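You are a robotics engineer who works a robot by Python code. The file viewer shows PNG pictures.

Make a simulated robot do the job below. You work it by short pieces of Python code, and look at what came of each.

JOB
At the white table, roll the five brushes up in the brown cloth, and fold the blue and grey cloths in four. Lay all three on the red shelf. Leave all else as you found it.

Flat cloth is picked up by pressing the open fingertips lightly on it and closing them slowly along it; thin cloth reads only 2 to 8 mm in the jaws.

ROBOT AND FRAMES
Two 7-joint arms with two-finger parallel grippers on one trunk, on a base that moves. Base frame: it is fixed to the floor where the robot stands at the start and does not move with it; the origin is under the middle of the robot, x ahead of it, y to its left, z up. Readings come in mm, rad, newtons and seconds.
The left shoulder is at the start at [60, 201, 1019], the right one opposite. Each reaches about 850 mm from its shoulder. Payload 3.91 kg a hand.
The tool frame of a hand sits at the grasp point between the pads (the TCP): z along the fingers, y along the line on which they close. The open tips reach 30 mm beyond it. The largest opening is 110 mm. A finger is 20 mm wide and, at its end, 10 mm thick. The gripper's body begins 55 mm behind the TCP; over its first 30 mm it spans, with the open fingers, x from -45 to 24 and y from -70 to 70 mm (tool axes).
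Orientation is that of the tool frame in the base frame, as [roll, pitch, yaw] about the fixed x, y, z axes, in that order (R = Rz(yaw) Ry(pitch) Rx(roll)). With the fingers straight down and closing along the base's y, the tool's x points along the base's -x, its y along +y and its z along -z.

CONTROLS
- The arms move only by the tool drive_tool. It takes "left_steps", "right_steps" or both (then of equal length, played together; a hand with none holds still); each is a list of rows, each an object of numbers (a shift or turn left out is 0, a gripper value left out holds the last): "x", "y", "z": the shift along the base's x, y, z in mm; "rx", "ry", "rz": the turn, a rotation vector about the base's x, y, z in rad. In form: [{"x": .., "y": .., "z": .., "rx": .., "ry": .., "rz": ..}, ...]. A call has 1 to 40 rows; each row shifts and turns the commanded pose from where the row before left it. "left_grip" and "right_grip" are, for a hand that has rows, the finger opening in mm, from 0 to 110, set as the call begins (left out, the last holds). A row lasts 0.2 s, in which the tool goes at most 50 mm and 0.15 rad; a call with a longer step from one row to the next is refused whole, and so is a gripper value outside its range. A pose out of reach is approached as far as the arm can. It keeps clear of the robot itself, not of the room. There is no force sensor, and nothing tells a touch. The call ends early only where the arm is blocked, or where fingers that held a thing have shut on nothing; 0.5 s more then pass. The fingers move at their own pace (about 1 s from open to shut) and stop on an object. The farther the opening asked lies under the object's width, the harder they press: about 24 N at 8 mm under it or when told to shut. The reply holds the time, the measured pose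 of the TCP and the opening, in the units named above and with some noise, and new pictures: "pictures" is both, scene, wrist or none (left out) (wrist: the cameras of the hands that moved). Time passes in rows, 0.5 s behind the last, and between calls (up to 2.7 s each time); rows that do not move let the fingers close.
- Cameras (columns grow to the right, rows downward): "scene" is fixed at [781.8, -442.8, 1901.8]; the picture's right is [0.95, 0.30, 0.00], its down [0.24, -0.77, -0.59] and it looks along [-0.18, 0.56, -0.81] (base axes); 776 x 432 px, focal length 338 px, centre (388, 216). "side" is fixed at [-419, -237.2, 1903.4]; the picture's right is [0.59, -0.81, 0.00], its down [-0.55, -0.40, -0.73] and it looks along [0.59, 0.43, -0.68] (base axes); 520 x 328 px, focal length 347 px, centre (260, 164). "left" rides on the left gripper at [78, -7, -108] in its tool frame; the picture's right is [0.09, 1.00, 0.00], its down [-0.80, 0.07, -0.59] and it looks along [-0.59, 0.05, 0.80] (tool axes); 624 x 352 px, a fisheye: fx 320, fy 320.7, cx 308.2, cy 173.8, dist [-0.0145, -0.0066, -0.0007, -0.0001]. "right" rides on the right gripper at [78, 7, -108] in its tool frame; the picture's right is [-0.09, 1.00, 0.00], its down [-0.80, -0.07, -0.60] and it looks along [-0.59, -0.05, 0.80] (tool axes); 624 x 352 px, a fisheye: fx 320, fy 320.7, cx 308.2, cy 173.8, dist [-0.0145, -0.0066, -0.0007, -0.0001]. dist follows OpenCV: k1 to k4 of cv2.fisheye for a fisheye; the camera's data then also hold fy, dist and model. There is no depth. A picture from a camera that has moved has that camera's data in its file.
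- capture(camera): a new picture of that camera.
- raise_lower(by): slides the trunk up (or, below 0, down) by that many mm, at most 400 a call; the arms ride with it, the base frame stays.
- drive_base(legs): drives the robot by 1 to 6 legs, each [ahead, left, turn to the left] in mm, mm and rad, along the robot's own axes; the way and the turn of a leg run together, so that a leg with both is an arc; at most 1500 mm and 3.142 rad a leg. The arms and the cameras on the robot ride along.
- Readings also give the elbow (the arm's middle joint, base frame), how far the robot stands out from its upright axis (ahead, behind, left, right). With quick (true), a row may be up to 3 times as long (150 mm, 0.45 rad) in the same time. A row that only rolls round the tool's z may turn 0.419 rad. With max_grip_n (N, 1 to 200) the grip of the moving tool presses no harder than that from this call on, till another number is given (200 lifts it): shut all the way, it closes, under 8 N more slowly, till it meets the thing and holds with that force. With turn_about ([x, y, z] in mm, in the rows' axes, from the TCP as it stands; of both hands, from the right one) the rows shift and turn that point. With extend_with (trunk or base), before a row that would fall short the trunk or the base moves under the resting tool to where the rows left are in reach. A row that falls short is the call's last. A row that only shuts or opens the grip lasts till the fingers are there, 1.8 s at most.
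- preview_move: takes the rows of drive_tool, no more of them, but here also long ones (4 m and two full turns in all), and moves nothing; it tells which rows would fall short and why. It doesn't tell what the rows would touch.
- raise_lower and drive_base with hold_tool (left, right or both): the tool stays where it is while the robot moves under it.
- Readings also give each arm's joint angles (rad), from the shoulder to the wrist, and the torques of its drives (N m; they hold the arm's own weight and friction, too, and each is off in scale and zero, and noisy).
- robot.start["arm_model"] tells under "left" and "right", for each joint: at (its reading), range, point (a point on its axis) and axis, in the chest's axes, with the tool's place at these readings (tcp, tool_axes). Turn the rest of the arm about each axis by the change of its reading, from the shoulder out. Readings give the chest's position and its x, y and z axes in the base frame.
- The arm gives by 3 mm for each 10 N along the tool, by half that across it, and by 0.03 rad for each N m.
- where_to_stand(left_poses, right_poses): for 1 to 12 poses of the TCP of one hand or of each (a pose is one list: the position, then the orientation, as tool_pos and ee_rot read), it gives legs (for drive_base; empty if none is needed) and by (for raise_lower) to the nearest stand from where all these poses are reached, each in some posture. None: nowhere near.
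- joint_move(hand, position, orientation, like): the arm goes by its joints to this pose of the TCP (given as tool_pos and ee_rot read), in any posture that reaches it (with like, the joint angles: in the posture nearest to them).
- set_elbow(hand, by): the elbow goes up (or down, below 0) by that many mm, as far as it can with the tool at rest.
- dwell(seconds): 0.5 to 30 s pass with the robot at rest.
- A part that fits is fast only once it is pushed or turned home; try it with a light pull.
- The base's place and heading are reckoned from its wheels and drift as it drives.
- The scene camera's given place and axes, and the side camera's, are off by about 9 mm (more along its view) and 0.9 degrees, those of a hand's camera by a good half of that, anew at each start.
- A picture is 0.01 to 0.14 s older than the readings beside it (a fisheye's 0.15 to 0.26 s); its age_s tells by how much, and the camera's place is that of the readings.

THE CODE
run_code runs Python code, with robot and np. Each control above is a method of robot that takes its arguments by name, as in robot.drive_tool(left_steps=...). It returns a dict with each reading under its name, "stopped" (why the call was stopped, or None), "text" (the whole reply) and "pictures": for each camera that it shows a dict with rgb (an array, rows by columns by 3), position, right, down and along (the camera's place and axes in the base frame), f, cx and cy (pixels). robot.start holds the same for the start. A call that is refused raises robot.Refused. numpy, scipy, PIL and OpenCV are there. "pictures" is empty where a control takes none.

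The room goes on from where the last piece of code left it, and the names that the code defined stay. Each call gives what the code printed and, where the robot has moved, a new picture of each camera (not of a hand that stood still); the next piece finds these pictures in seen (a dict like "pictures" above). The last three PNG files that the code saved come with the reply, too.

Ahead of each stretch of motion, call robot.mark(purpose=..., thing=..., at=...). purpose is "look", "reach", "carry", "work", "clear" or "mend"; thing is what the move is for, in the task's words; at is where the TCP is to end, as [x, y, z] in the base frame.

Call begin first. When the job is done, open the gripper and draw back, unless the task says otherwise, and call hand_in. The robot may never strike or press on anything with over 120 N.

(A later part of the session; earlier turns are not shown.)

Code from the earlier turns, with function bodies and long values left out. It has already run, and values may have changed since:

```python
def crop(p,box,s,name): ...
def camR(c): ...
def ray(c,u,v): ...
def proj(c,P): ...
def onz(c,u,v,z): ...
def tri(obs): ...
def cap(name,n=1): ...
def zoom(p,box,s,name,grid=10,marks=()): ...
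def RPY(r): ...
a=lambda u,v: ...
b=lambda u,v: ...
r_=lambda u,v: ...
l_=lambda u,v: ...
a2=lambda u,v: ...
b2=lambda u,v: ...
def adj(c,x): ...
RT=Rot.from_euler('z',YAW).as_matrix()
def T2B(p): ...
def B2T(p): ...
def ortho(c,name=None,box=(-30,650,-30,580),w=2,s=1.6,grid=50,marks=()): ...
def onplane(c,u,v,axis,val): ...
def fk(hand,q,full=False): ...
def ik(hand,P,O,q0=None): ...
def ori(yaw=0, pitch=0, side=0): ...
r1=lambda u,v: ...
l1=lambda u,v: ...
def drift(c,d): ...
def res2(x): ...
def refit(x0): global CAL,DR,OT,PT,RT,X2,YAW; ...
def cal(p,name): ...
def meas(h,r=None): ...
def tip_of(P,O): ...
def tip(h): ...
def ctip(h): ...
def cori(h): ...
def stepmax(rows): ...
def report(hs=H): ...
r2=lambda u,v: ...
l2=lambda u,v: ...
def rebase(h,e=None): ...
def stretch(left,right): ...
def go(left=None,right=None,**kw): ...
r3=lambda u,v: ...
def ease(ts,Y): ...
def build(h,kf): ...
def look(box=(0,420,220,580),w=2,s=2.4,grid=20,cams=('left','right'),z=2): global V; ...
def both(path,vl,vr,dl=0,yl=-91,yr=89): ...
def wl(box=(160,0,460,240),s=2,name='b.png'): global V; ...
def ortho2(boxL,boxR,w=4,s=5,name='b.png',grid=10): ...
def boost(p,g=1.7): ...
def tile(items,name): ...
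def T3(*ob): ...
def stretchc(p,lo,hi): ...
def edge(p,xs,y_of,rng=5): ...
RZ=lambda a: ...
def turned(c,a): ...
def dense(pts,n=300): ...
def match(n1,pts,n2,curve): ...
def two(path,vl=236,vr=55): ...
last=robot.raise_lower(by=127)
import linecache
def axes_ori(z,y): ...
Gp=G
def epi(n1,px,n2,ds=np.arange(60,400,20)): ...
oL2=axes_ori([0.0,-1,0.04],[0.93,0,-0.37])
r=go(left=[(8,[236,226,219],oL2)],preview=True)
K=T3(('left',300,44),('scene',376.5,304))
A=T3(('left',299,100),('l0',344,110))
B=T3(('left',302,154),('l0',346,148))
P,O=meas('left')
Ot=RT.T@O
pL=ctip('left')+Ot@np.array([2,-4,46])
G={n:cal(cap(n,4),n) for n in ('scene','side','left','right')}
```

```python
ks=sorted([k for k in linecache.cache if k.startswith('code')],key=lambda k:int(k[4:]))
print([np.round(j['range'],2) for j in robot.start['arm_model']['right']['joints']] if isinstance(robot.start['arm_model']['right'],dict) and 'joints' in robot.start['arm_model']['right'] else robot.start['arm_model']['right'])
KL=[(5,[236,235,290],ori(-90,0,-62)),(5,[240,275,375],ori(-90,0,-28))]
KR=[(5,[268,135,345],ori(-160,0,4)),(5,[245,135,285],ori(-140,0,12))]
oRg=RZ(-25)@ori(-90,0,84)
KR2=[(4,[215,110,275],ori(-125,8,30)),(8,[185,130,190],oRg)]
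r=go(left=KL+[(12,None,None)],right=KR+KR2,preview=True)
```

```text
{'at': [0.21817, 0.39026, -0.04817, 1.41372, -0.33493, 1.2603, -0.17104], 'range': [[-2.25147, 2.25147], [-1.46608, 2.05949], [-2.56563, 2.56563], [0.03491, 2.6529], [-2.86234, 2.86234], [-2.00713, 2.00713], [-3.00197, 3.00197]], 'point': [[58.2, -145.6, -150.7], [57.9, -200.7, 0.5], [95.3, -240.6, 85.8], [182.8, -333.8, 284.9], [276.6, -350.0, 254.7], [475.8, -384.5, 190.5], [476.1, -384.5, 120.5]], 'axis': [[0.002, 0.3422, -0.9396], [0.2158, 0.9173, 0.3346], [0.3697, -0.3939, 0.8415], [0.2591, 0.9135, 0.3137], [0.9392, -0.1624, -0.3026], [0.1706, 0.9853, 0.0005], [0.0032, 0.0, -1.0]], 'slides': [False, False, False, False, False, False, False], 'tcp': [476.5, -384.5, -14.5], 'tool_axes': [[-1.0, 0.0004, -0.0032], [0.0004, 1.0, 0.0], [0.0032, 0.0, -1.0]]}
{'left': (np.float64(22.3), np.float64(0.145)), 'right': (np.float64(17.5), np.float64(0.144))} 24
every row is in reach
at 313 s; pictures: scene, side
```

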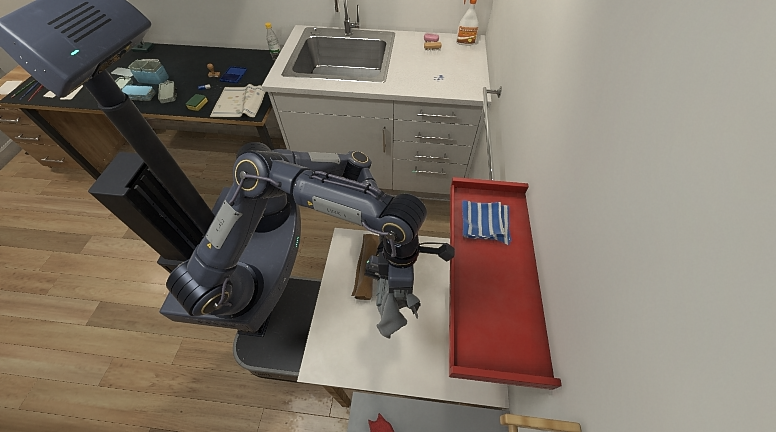

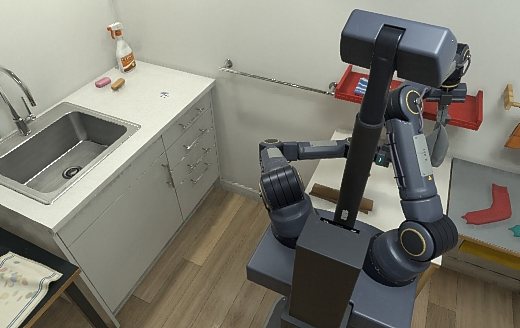

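```python
go(left=KL,right=KR,mark=('mend','grey cloth, hang it by its corner','left'))
go(right=[(2,None,None)],rg=34,max_grip_n=200,mark=('reach','grey cloth, second corner'),quiet=True)
go(right=[(4,[215,110,285],ori(-125,8,30)),(8,[185,125,200],oRg)],mark=('reach','grey cloth, second corner'))
```

```text
t 316.2 stopped None
  left tip [240.39 273.75 374.24] err [ 0.33 -1.24 -0.76] rot err [-0.02 -0.08  0.09] w 1.8
  right tip [244.76 134.61 284.7 ] err [-0.1  -0.47 -0.32] rot err [ 0.16  0.36 -0.39] w 1.9
t 321.2 stopped None
  right tip [184.4  125.21 198.9 ] err [-0.57  0.21 -1.01] rot err [-0.11  0.17  0.04] w 34.0
at 321 s; pictures: scene, right, left, side
```

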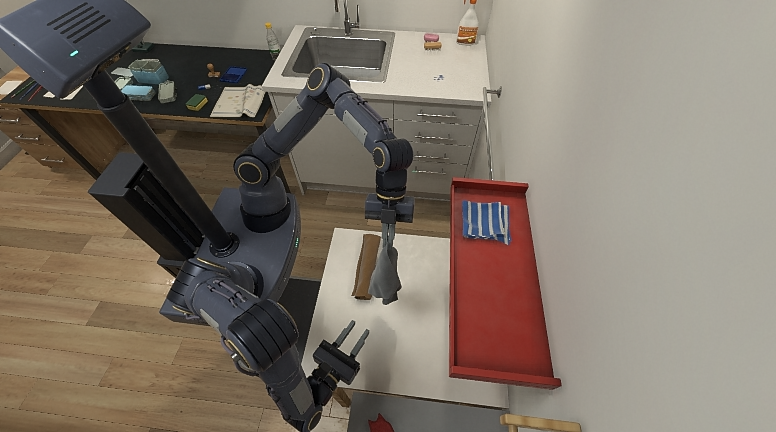

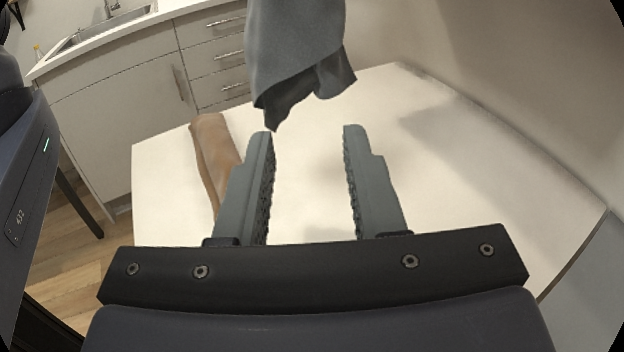

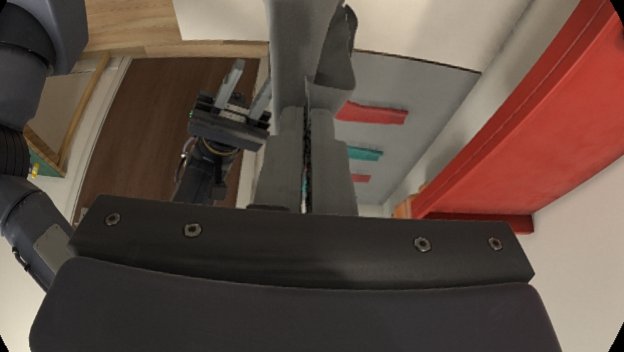

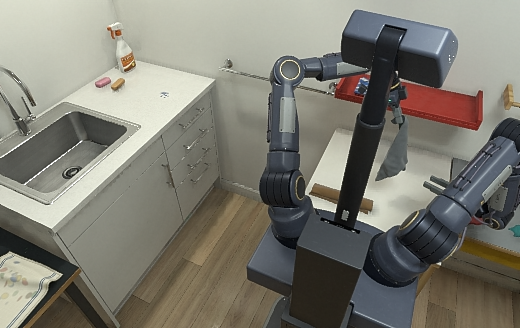

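```python
G={n:cal(cap(n,8),n) for n in ('scene','side','left','right')}
tile([(stretchc(G['right'],20,170),(235,0,375,145),5.5),(stretchc(G['left'],40,200),(255,0,375,145),5.5)],'a.png')
tile([(stretchc(G['scene'],30,190),(360,215,415,312),10),(stretchc(G['side'],30,190),(365,95,425,192),10)],'b.png')
```

```text
at 323 s; pictures: a.png, b.png
```

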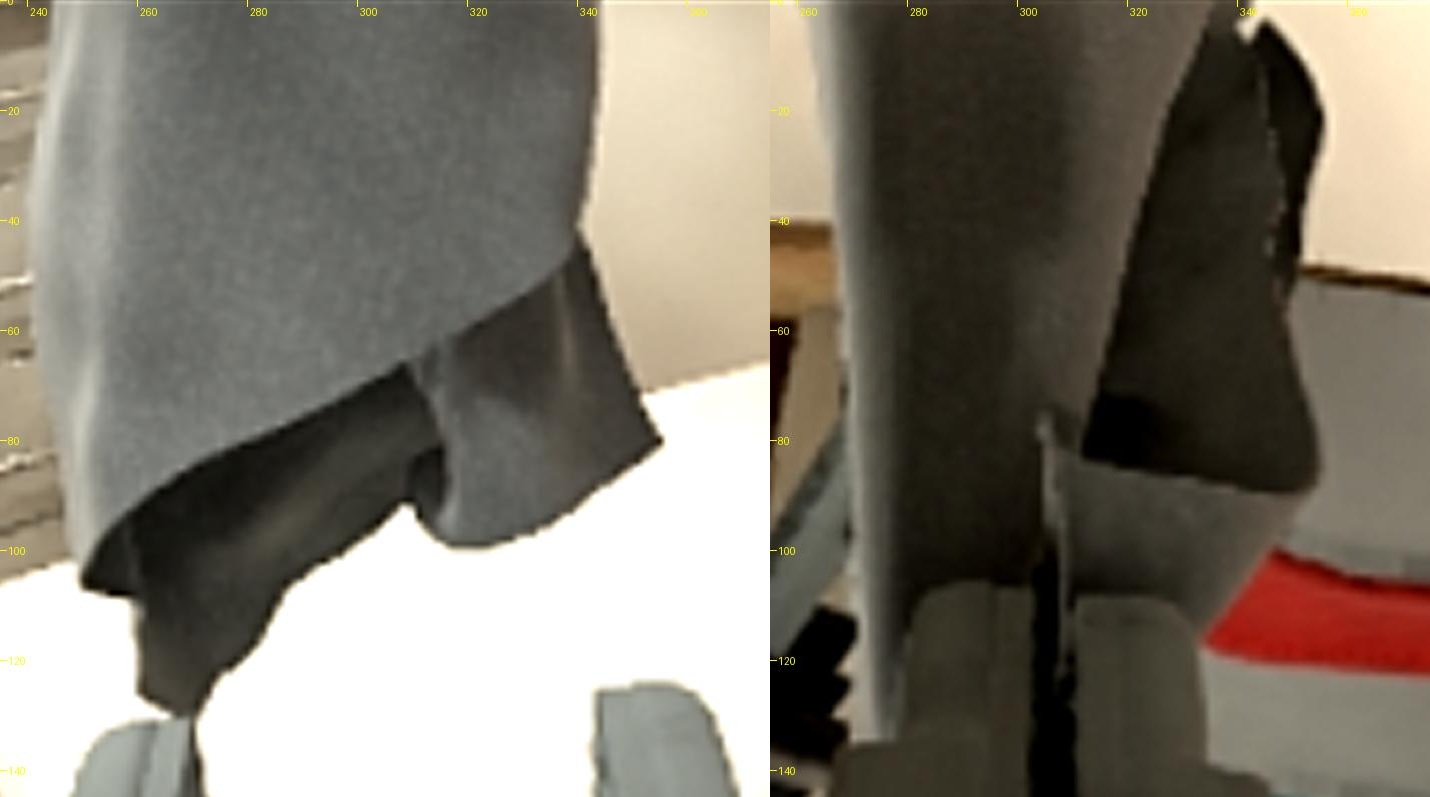

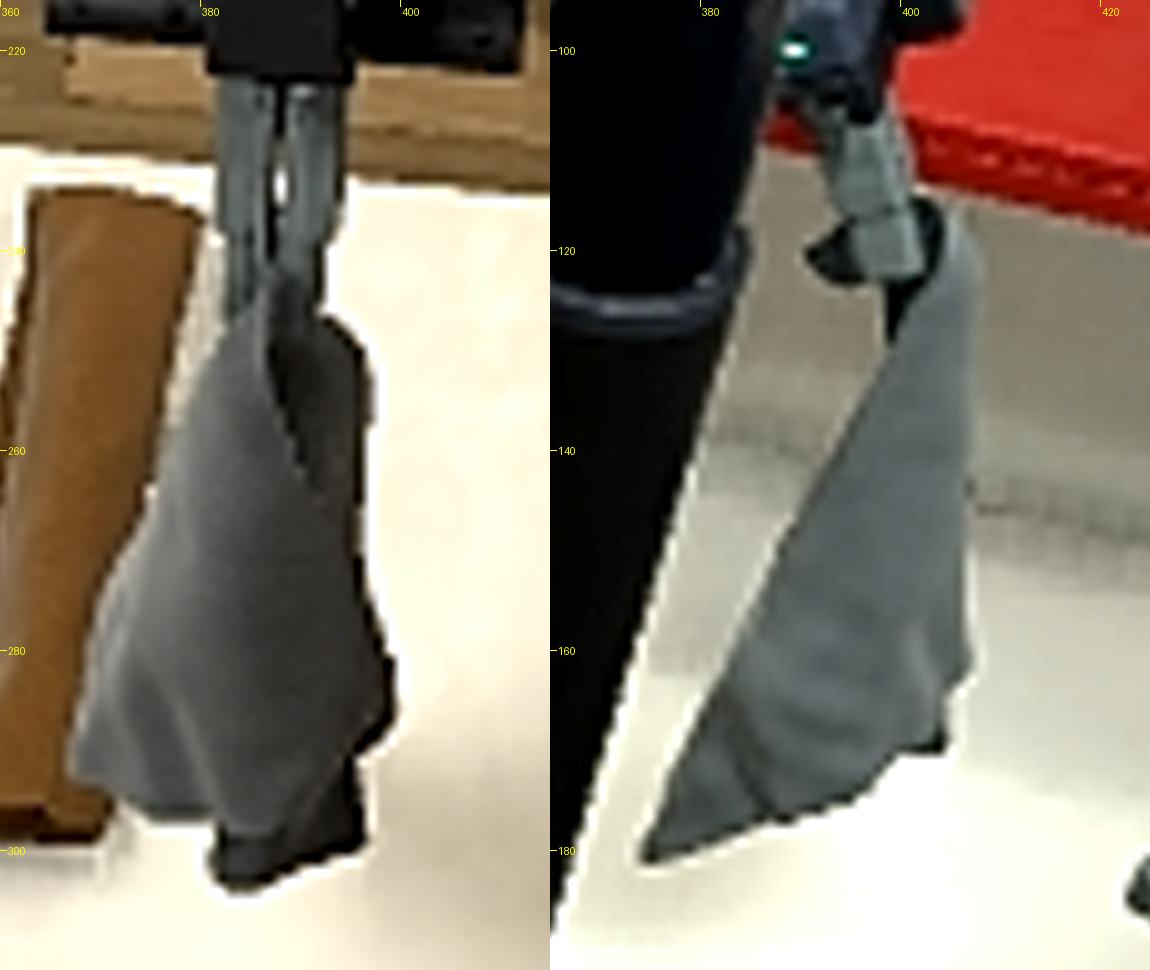

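```python
tl=tip('left')
def T3d(*ob):
    P=T3(*ob); print('     dist',round(np.linalg.norm(P-tl))); return P
T3d(('side',374,181),('scene',367,293))
T3d(('side',374,181),('right',268,131))
T3d(('right',355,80),('scene',396.5,299.5))
T3d(('right',355,80),('scene',399,285))
T3d(('right',340,45),('scene',399,285))
T3d(('right',320,99),('scene',383,304))
T3d(('right',320,99),('side',404,170))
T3d(('right',355,80),('side',404,170))
T3d(('right',355,80),('left',345,4))
T3d(('right',355,80),('left',356,22))
T3d(('right',340,45),('left',348,55))
T3d(('right',340,45),('side',407,162))
T3d(('right',250,105),('scene',375,297))
T3d(('right',250,105),('side',388,177))
T3d(('right',262,88),('scene',385,298))
```

```text
(('side', 374, 181), ('scene', 367, 293)) [183.42 275.99 107.19] [21.4, 21.4]
     dist 273
(('side', 374, 181), ('right', 268, 131)) [208.08 295.25  97.13] [0.1, 0.1]
     dist 280
(('right', 355, 80), ('scene', 396.5, 299.5)) [271.99 217.51 173.02] [0.1, 0.1]
     dist 211
(('right', 355, 80), ('scene', 399, 285)) [284.39 259.8  157.12] [13.2, 13.2]
     dist 222
(('right', 340, 45), ('scene', 399, 285)) [276.58 252.12 194.63] [1.8, 1.8]
     dist 184
(('right', 320, 99), ('scene', 383, 304)) [232.7  201.76 172.67] [2.7, 2.7]
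     dist 214
(('right', 320, 99), ('side', 404, 170)) [231.23 203.86 173.52] [0.7, 0.7]
     dist 212
(('right', 355, 80), ('side', 404, 170)) [254.54 203.06 171.42] [12.9, 12.9]
     dist 215
(('right', 355, 80), ('left', 345, 4)) [273.12 215.39 174.51] [2.2, 2.2]
     dist 210
(('right', 355, 80), ('left', 356, 22)) [277.49 205.33 182.61] [12.4, 12.4]
     dist 206
(('right', 340, 45), ('left', 348, 55)) [264.63 196.43 222.3 ] [18.0, 18.0]
     dist 172
(('right', 340, 45), ('side', 407, 162)) [246.56 203.01 210.02] [5.3, 5.3]
     dist 179
(('right', 250, 105), ('scene', 375, 297)) [195.   225.11 169.19] [14.9, 14.9]
     dist 215
(('right', 250, 105), ('side', 388, 177)) [185.32 251.53 159.6 ] [0.3, 0.3]
     dist 223
(('right', 262, 88), ('scene', 385, 298)) [216.49 226.07 177.17] [23.7, 23.7]
     dist 204
at 323 s; pictures: none, as the robot has not moved
```

```python
zoom(stretchc(G['right'],40,140),(235,0,365,140),7.5,'a.png',10)
zoom(stretchc(G['scene'],30,130),(362,238,404,308),15,'b.png',5)
zoom(stretchc(G['left'],25,120),(290,0,370,120),9,'c.png',10)
```

```text
at 323 s; pictures: a.png, b.png, c.png
```

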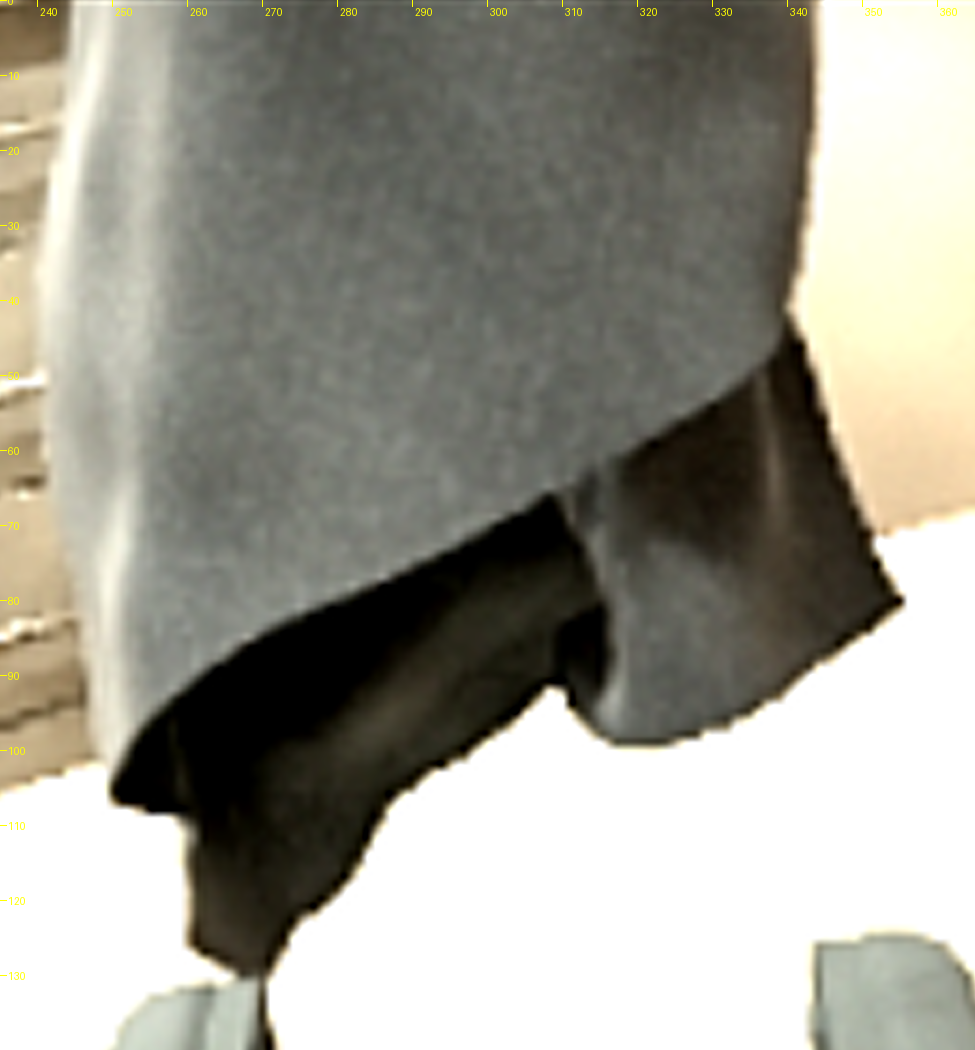

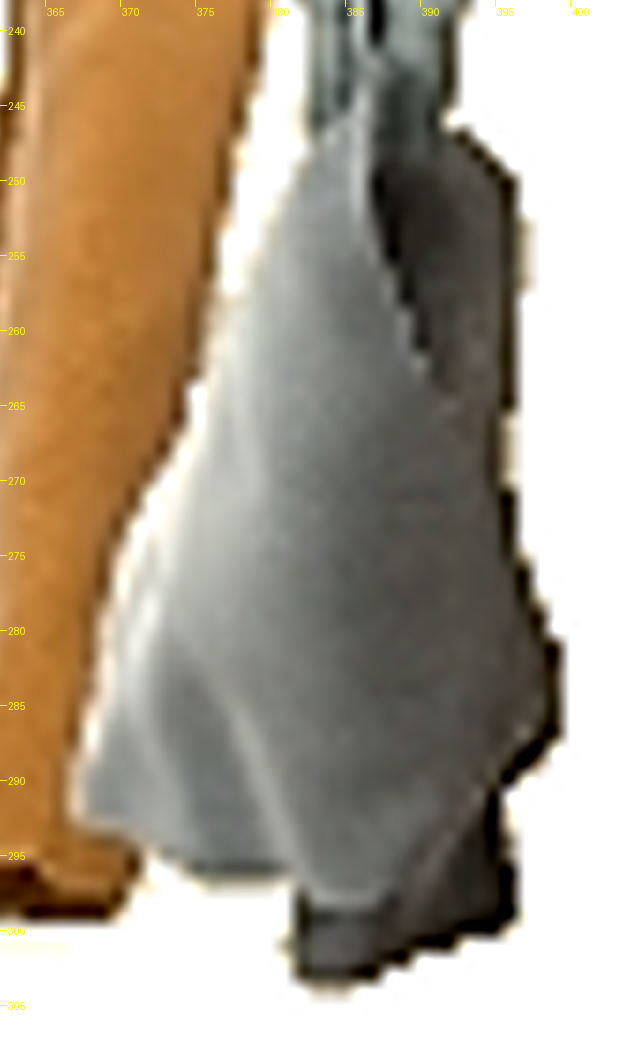

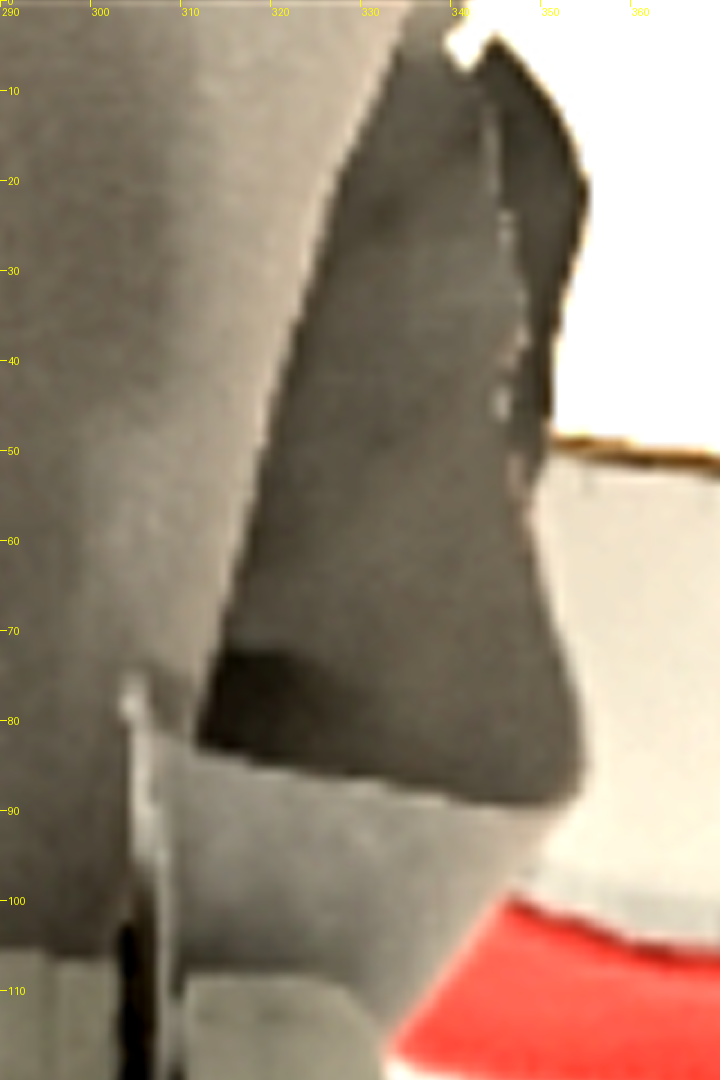

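```python
T3d(('scene',399,283),('left',356,22))
T3d(('scene',399,287),('left',345,4))
def epi3(n1,px,ss):
    c=G[n1]; o=np.array(c['position']); d=ray(c,*px); d=d/np.linalg.norm(d); print(n1,px)
    for s in ss:
        P=o+d*s; print('   ',np.round(B2T(P)),{n:np.round(proj(G[n],P)).astype(int).tolist() for n in ('scene','side','left','right') if n!=n1},round(np.linalg.norm(B2T(P)-tl)))
for px in [(344,5),(339,46),(310,65),(275,81),(355,80),(320,99)]:
    epi3('right',px,np.arange(225,345,15))
```

```text
(('scene', 399, 283), ('left', 356, 22)) [276.71 239.42 240.22] [1.6, 1.6]
     dist 143
(('scene', 399, 287), ('left', 345, 4)) [273.02 239.03 212.41] [3.0, 3.0]
     dist 168
right (344, 5)
    [250. 194. 247.] {'scene': [388, 297], 'side': [413, 153], 'left': [317, 61]} 150
    [257. 207. 243.] {'scene': [391, 293], 'side': [409, 152], 'left': [327, 50]} 147
    [265. 219. 240.] {'scene': [395, 289], 'side': [406, 150], 'left': [337, 38]} 146
    [272. 232. 237.] {'scene': [398, 286], 'side': [403, 149], 'left': [347, 26]} 147
    [280. 244. 234.] {'scene': [401, 282], 'side': [399, 148], 'left': [358, 14]} 149
    [287. 257. 231.] {'scene': [404, 279], 'side': [396, 146], 'left': [370, 1]} 152
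    [295. 269. 227.] {'scene': [407, 276], 'side': [393, 145], 'left': [381, -11]} 157
    [303. 282. 224.] {'scene': [410, 272], 'side': [390, 143], 'left': [393, -24]} 163
right (339, 46)
    [242. 190. 219.] {'scene': [385, 302], 'side': [412, 161], 'left': [309, 44]} 176
    [249. 202. 214.] {'scene': [388, 298], 'side': [408, 160], 'left': [317, 33]} 176
    [256. 214. 209.] {'scene': [391, 295], 'side': [405, 159], 'left': [326, 21]} 176
    [263. 226. 204.] {'scene': [394, 292], 'side': [401, 158], 'left': [335, 8]} 178
    [270. 239. 199.] {'scene': [397, 289], 'side': [398, 157], 'left': [344, -4]} 181
    [277. 251. 194.] {'scene': [399, 286], 'side': [395, 156], 'left': [353, -16]} 186
    [284. 263. 188.] {'scene': [402, 283], 'side': [391, 155], 'left': [363, -28]} 191
    [291. 275. 183.] {'scene': [405, 280], 'side': [388, 154], 'left': [372, -40]} 197
right (310, 65)
    [221. 195. 207.] {'scene': [378, 301], 'side': [408, 166], 'left': [289, 32]} 185
    [227. 208. 202.] {'scene': [380, 297], 'side': [405, 165], 'left': [296, 19]} 185
    [232. 220. 196.] {'scene': [383, 294], 'side': [401, 164], 'left': [303, 6]} 186
    [238. 233. 190.] {'scene': [385, 291], 'side': [397, 164], 'left': [310, -7]} 188
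    [244. 246. 184.] {'scene': [388, 288], 'side': [394, 163], 'left': [317, -20]} 192
    [249. 258. 178.] {'scene': [390, 285], 'side': [390, 162], 'left': [325, -33]} 197
    [255. 271. 172.] {'scene': [393, 282], 'side': [387, 162], 'left': [332, -46]} 202
    [261. 283. 167.] {'scene': [395, 279], 'side': [384, 161], 'left': [340, -59]} 209
right (275, 81)
    [196. 201. 200.] {'scene': [369, 299], 'side': [405, 171], 'left': [265, 22]} 194
    [200. 214. 194.] {'scene': [371, 295], 'side': [401, 171], 'left': [270, 8]} 194
    [204. 227. 187.] {'scene': [373, 292], 'side': [397, 170], 'left': [275, -6]} 196
    [208. 240. 181.] {'scene': [375, 289], 'side': [394, 170], 'left': [280, -19]} 199
    [212. 253. 175.] {'scene': [377, 286], 'side': [390, 169], 'left': [285, -33]} 203
    [216. 266. 168.] {'scene': [379, 283], 'side': [386, 169], 'left': [290, -47]} 207
    [220. 279. 162.] {'scene': [381, 280], 'side': [383, 169], 'left': [296, -60]} 213
    [224. 292. 156.] {'scene': [383, 277], 'side': [379, 168], 'left': [301, -74]} 220
right (355, 80)
    [246. 176. 197.] {'scene': [386, 310], 'side': [414, 165], 'left': [313, 41]} 202
    [253. 188. 190.] {'scene': [389, 307], 'side': [410, 165], 'left': [321, 30]} 203
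    [260. 199. 184.] {'scene': [392, 304], 'side': [407, 164], 'left': [329, 18]} 205
    [267. 210. 177.] {'scene': [395, 301], 'side': [404, 163], 'left': [337, 7]} 209
    [275. 222. 171.] {'scene': [398, 299], 'side': [401, 162], 'left': [346, -4]} 213
    [282. 233. 164.] {'scene': [400, 296], 'side': [398, 162], 'left': [354, -15]} 218
    [289. 244. 157.] {'scene': [403, 293], 'side': [394, 161], 'left': [362, -26]} 224
    [297. 256. 151.] {'scene': [406, 291], 'side': [391, 160], 'left': [371, -36]} 231
right (320, 99)
    [221. 183. 186.] {'scene': [377, 307], 'side': [410, 171], 'left': [291, 28]} 210
    [227. 195. 178.] {'scene': [380, 305], 'side': [407, 171], 'left': [297, 16]} 211
    [232. 207. 171.] {'scene': [382, 302], 'side': [403, 170], 'left': [303, 3]} 214
    [238. 219. 164.] {'scene': [385, 299], 'side': [399, 170], 'left': [310, -9]} 217
    [244. 231. 156.] {'scene': [387, 296], 'side': [396, 169], 'left': [317, -20]} 222
    [249. 242. 149.] {'scene': [390, 294], 'side': [393, 169], 'left': [323, -32]} 227
    [255. 254. 142.] {'scene': [392, 291], 'side': [389, 168], 'left': [330, -44]} 234
    [261. 266. 134.] {'scene': [394, 289], 'side': [386, 168], 'left': [337, -55]} 241
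at 323 s; pictures: none, as the robot has not moved
```

```python
oL3=RZ(-80)@ori(-90,0,-8)
oRg2=RZ(-8)@ori(-90,0,86)
KL=[(14,[255,295,380],oL3),(3,None,None)]; KR=[(14,[190,150,225],oRg2),(3,None,None)]
r=go(left=KL,right=KR,preview=True)
r=go(left=KL+[(5,None,None)],right=KR+[(5,[205,300,225],RZ(8)@ori(-90,0,86))],preview=True)
print(last['left_joint angles'],last['right_joint angles'])
```

```text
{'left': (np.float64(2.4), np.float64(0.143)), 'right': (np.float64(3.5), np.float64(0.03))} 18
every row is in reach
{'left': (np.float64(2.4), np.float64(0.143)), 'right': (np.float64(44.9), np.float64(0.083))} 23
every row is in reach
[0.044, 0.77, 0.908, 1.321, -0.51, 1.222, -0.728] [0.25, 0.897, -0.611, 1.904, 1.426, 1.676, 0.192]
at 323 s; pictures: scene, side
```

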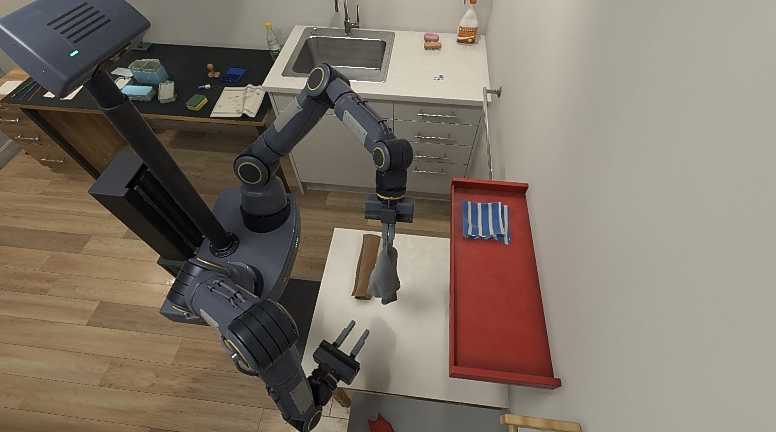

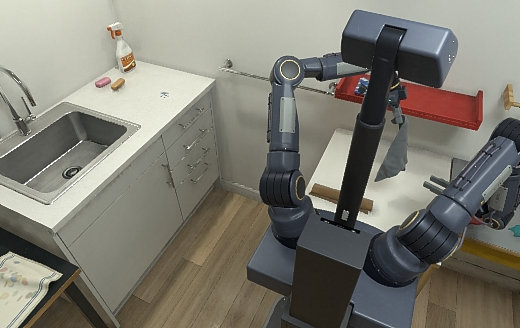

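```python
go(left=KL,right=KR,mark=('reach','grey cloth, second corner','right'))
```

```text
t 327.5 stopped None
  left tip [255.41 294.57 379.32] err [ 0.43 -0.48 -0.68] rot err [ 0.09  0.04 -0.18] w 1.8
  right tip [188.89 149.6  224.02] err [-1.21 -0.37 -0.87] rot err [-0.18  0.31 -0.23] w 34.0
at 328 s; pictures: scene, right, left, side
```

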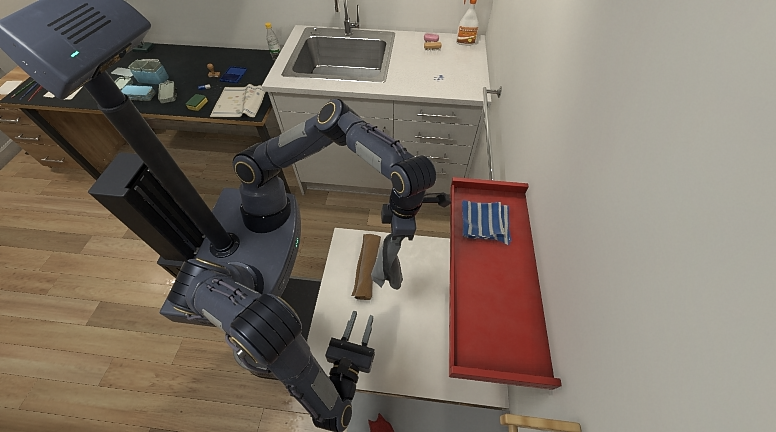

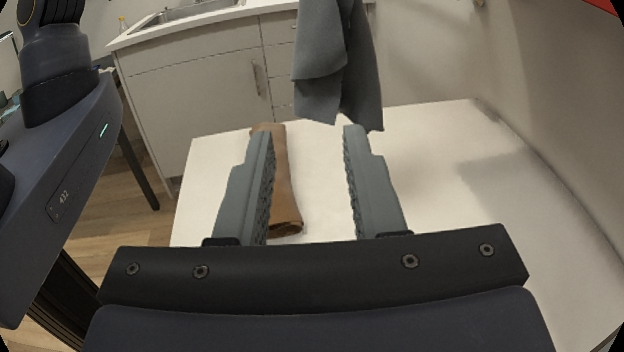

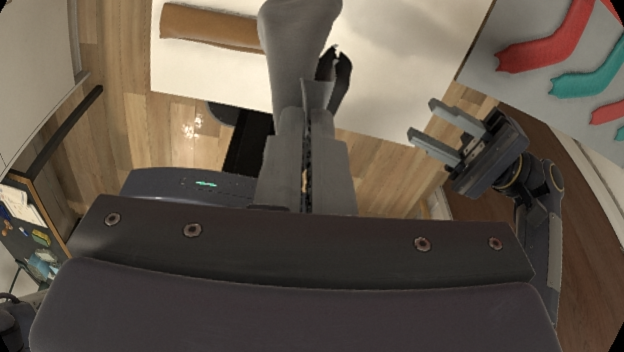

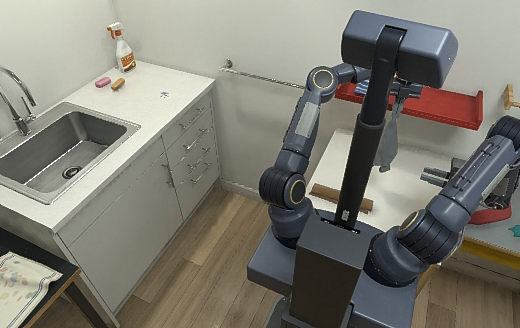

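```python
Gp=G
G={n:cal(cap(n,8),n) for n in ('scene','side','left','right')}
tl=tip('left')
tile([(stretchc(G['right'],20,170),(235,0,375,170),5),(stretchc(G['left'],30,170),(255,0,375,170),5)],'a.png')
tile([(stretchc(G['scene'],30,170),(358,215,418,312),10),(stretchc(G['side'],30,190),(360,95,420,192),10)],'b.png')
```

```text
at 328 s; pictures: a.png, b.png
```

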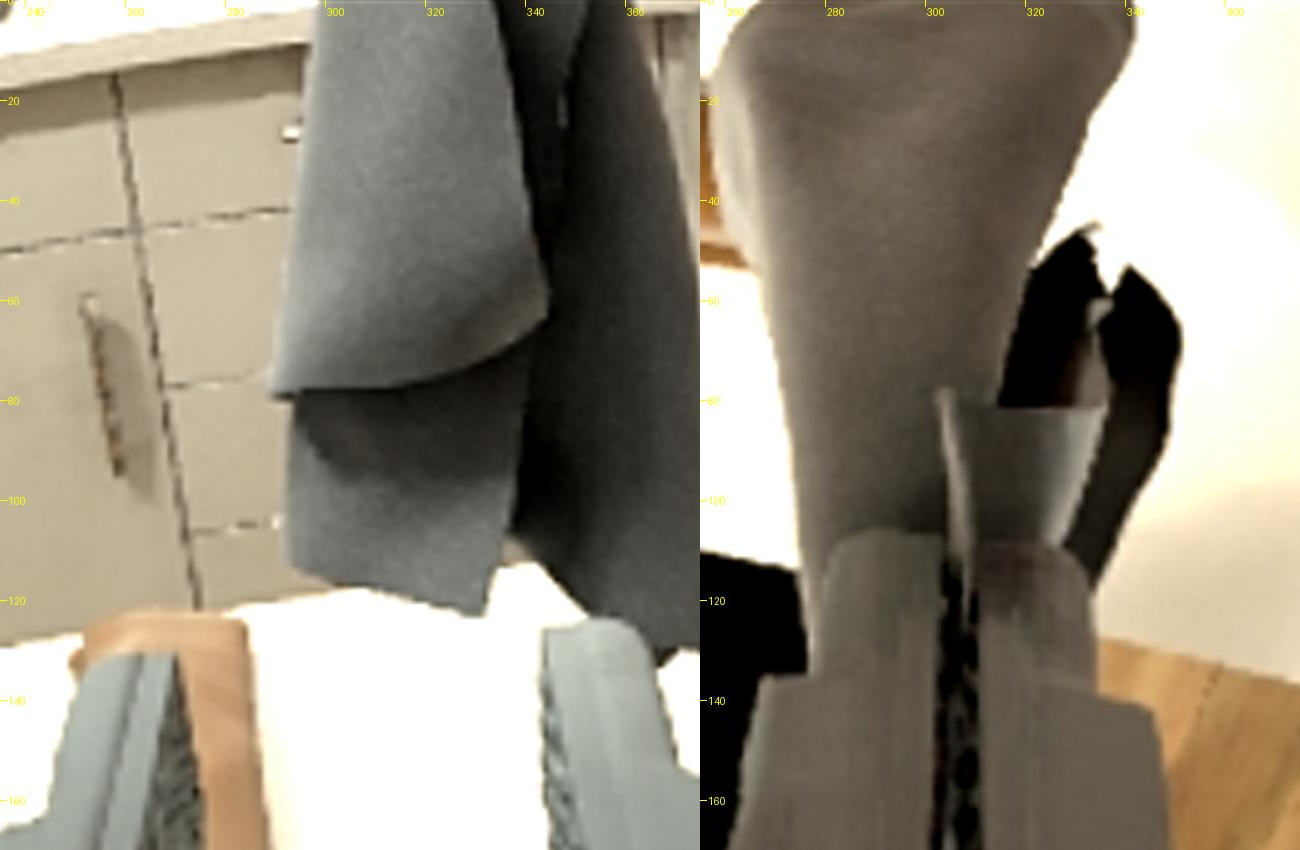

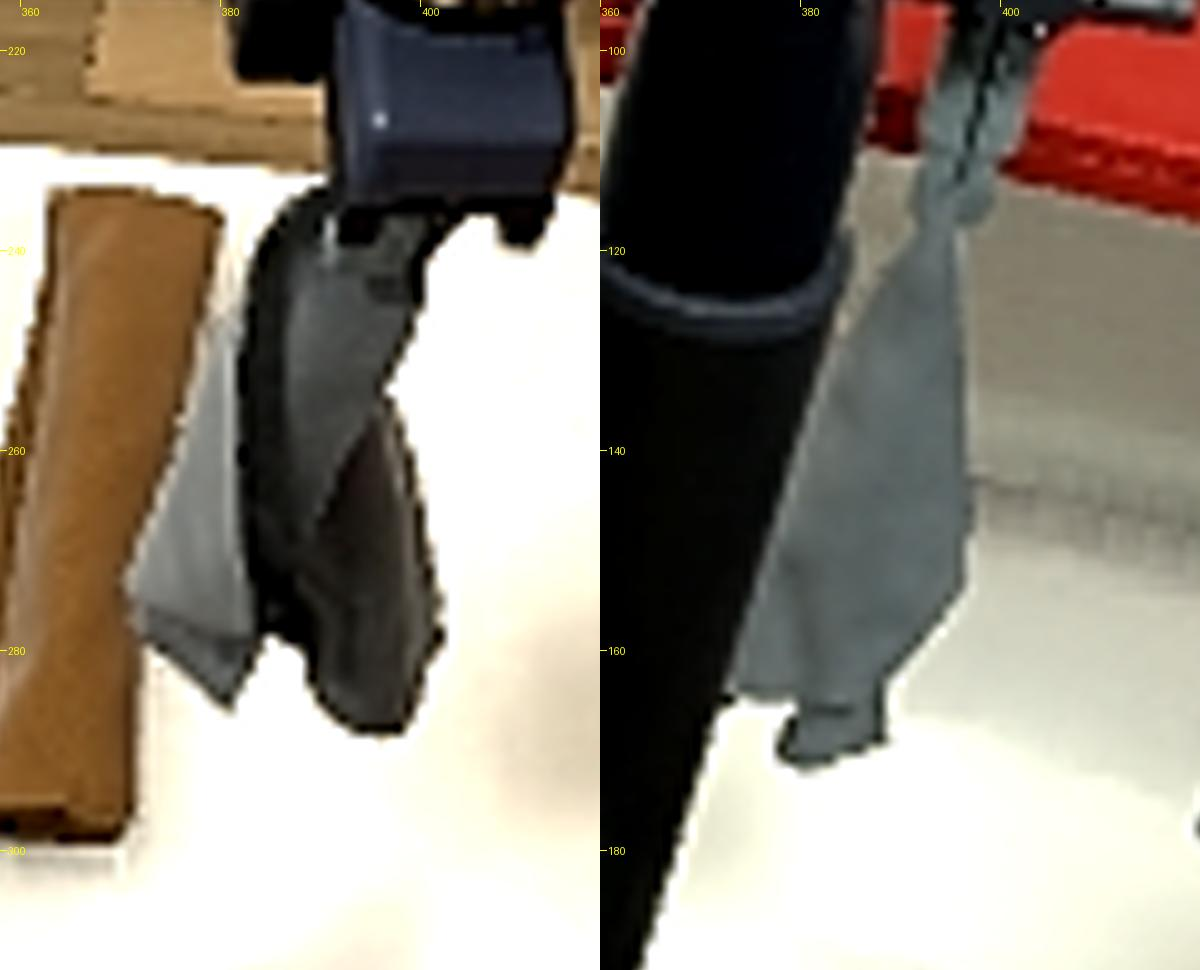

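```python
T3d(('right',344,62),('side',396.5,154))
T3d(('right',344,62),('left',341,53))
T3d(('right',344,62),('left',351,68))
T3d(('right',344,62),('scene',383.5,278))
T3d(('right',332,122),('scene',381,286))
T3d(('right',332,122),('left',333,46))
T3d(('right',332,122),('side',388.5,169))
T3d(('right',293,113),('side',378,170))
T3d(('right',290,78),('scene',370.5,274))
T3d(('right',290,78),('side',380,165))
T3d(('right',290,78),('side',373,164))
epi3('right',(344,62),np.arange(230,310,10))
epi3('right',(318,76),np.arange(230,310,10))
epi3('right',(338,25),np.arange(230,310,10))
```

```text
(('right', 344, 62), ('side', 396.5, 154)) [235.42 246.96 230.19] [4.6, 4.6]
     dist 158
(('right', 344, 62), ('left', 341, 53)) [236.12 259.59 221.42] [0.2, 0.2]
     dist 163
(('right', 344, 62), ('left', 351, 68)) [229.66 246.14 228.02] [3.0, 3.0]
     dist 161
(('right', 344, 62), ('scene', 383.5, 278)) [232.37 255.62 223.86] [2.5, 2.5]
     dist 162
(('right', 332, 122), ('scene', 381, 286)) [222.27 255.83 168.05] [0.1, 0.1]
     dist 217
(('right', 332, 122), ('left', 333, 46)) [222.14 259.99 165.94] [1.0, 1.0]
     dist 219
(('right', 332, 122), ('side', 388.5, 169)) [222.5  257.91 166.34] [0.4, 0.4]
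     dist 219
(('right', 293, 113), ('side', 378, 170)) [193.67 291.64 166.6 ] [4.1, 4.1]
     dist 222
(('right', 290, 78), ('scene', 370.5, 274)) [190.76 271.71 208.64] [0.6, 0.6]
     dist 184
(('right', 290, 78), ('side', 380, 165)) [192.4  291.65 199.9 ] [0.2, 0.2]
     dist 190
(('right', 290, 78), ('side', 373, 164)) [194.89 316.27 190.96] [1.5, 1.5]
     dist 199
right (344, 62)
    [228. 227. 234.] {'scene': [381, 286], 'side': [402, 157], 'left': [372, 75]} 162
    [230. 236. 231.] {'scene': [383, 284], 'side': [399, 157], 'left': [363, 69]} 162
    [232. 245. 227.] {'scene': [384, 281], 'side': [396, 156], 'left': [354, 63]} 162
    [235. 254. 224.] {'scene': [385, 279], 'side': [394, 156], 'left': [346, 57]} 162
    [237. 264. 220.] {'scene': [386, 277], 'side': [391, 156], 'left': [337, 51]} 163
    [239. 273. 216.] {'scene': [387, 274], 'side': [389, 155], 'left': [328, 45]} 165
    [241. 282. 213.] {'scene': [388, 272], 'side': [386, 155], 'left': [320, 39]} 167
    [244. 291. 209.] {'scene': [390, 270], 'side': [383, 155], 'left': [311, 34]} 170
right (318, 76)
    [209. 228. 226.] {'scene': [375, 287], 'side': [400, 162], 'left': [363, 88]} 174
    [210. 237. 222.] {'scene': [376, 284], 'side': [397, 162], 'left': [355, 82]} 174
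    [211. 246. 218.] {'scene': [377, 282], 'side': [395, 162], 'left': [346, 77]} 174
    [213. 255. 214.] {'scene': [377, 279], 'side': [392, 162], 'left': [338, 72]} 175
    [214. 264. 210.] {'scene': [378, 277], 'side': [389, 161], 'left': [330, 67]} 177
    [216. 273. 206.] {'scene': [379, 275], 'side': [387, 161], 'left': [321, 62]} 179
    [217. 282. 202.] {'scene': [380, 273], 'side': [384, 161], 'left': [313, 57]} 182
    [218. 291. 198.] {'scene': [381, 271], 'side': [381, 161], 'left': [305, 52]} 185
right (338, 25)
    [227. 236. 260.] {'scene': [381, 279], 'side': [401, 151], 'left': [366, 87]} 136
    [229. 245. 257.] {'scene': [383, 277], 'side': [398, 151], 'left': [357, 80]} 134
    [231. 255. 255.] {'scene': [384, 274], 'side': [396, 150], 'left': [347, 74]} 133
    [233. 264. 252.] {'scene': [385, 271], 'side': [393, 150], 'left': [337, 68]} 132
    [236. 273. 250.] {'scene': [386, 269], 'side': [390, 149], 'left': [328, 62]} 132
    [238. 283. 248.] {'scene': [387, 266], 'side': [388, 149], 'left': [318, 56]} 133
    [240. 292. 245.] {'scene': [388, 264], 'side': [385, 148], 'left': [308, 50]} 135
    [242. 302. 243.] {'scene': [390, 261], 'side': [382, 148], 'left': [298, 45]} 137
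at 328 s; pictures: none, as the robot has not moved
```

```python
oL4=RZ(-130)@ori(-90,0,-8)
KL=[(11,[255,290,385],oL4),(3,None,None)]; KR=[(11,[196,205,195],RZ(-6)@ori(-90,0,86)),(3,None,None)]
r=go(left=KL,right=KR,preview=True)
if 'every row' in r['text']:
    go(left=KL,right=KR,mark=('reach','grey cloth, second corner','right'))
```

```text
{'left': (np.float64(1.3), np.float64(0.119)), 'right': (np.float64(8.6), np.float64(0.005))} 14
every row is in reach
t 330.6 stopped None
  left tip [255.57 288.98 384.63] err [ 0.71 -0.92 -0.38] rot err [-0.19  0.26 -0.02] w 1.8
  right tip [195.04 204.88 194.2 ] err [-0.86 -0.13 -0.87] rot err [0.15 0.24 0.17] w 34.0
at 331 s; pictures: scene, right, left, side
```

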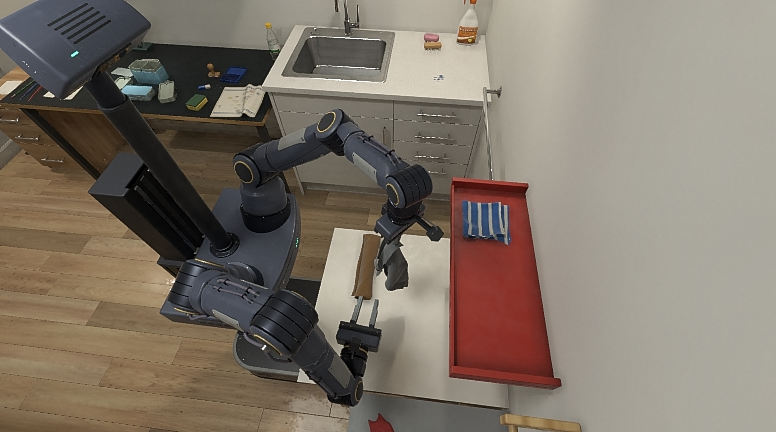

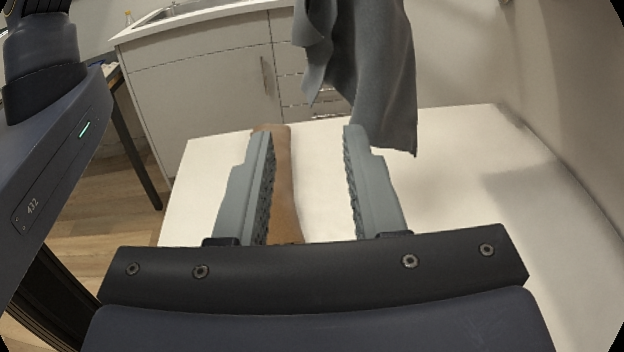

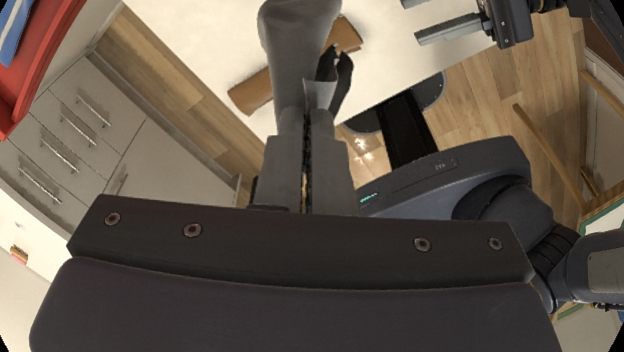

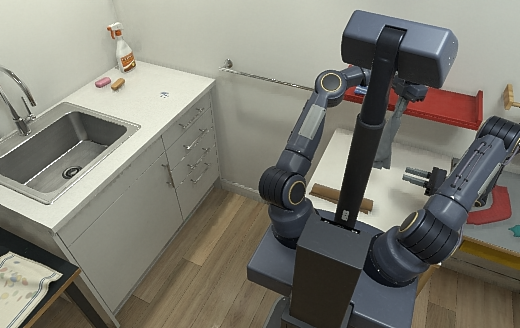

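```python
Gp=G
G={n:cal(cap(n,8),n) for n in ('scene','side','left','right')}
tl=tip('left')
tile([(stretchc(G['right'],20,170),(235,0,405,190),4.5),(stretchc(G['left'],30,170),(255,0,375,190),4.5)],'a.png')
tile([(stretchc(G['scene'],30,170),(352,215,418,312),10),(stretchc(G['side'],30,190),(360,95,420,192),10)],'b.png')
```

```text
at 331 s; pictures: a.png, b.png
```

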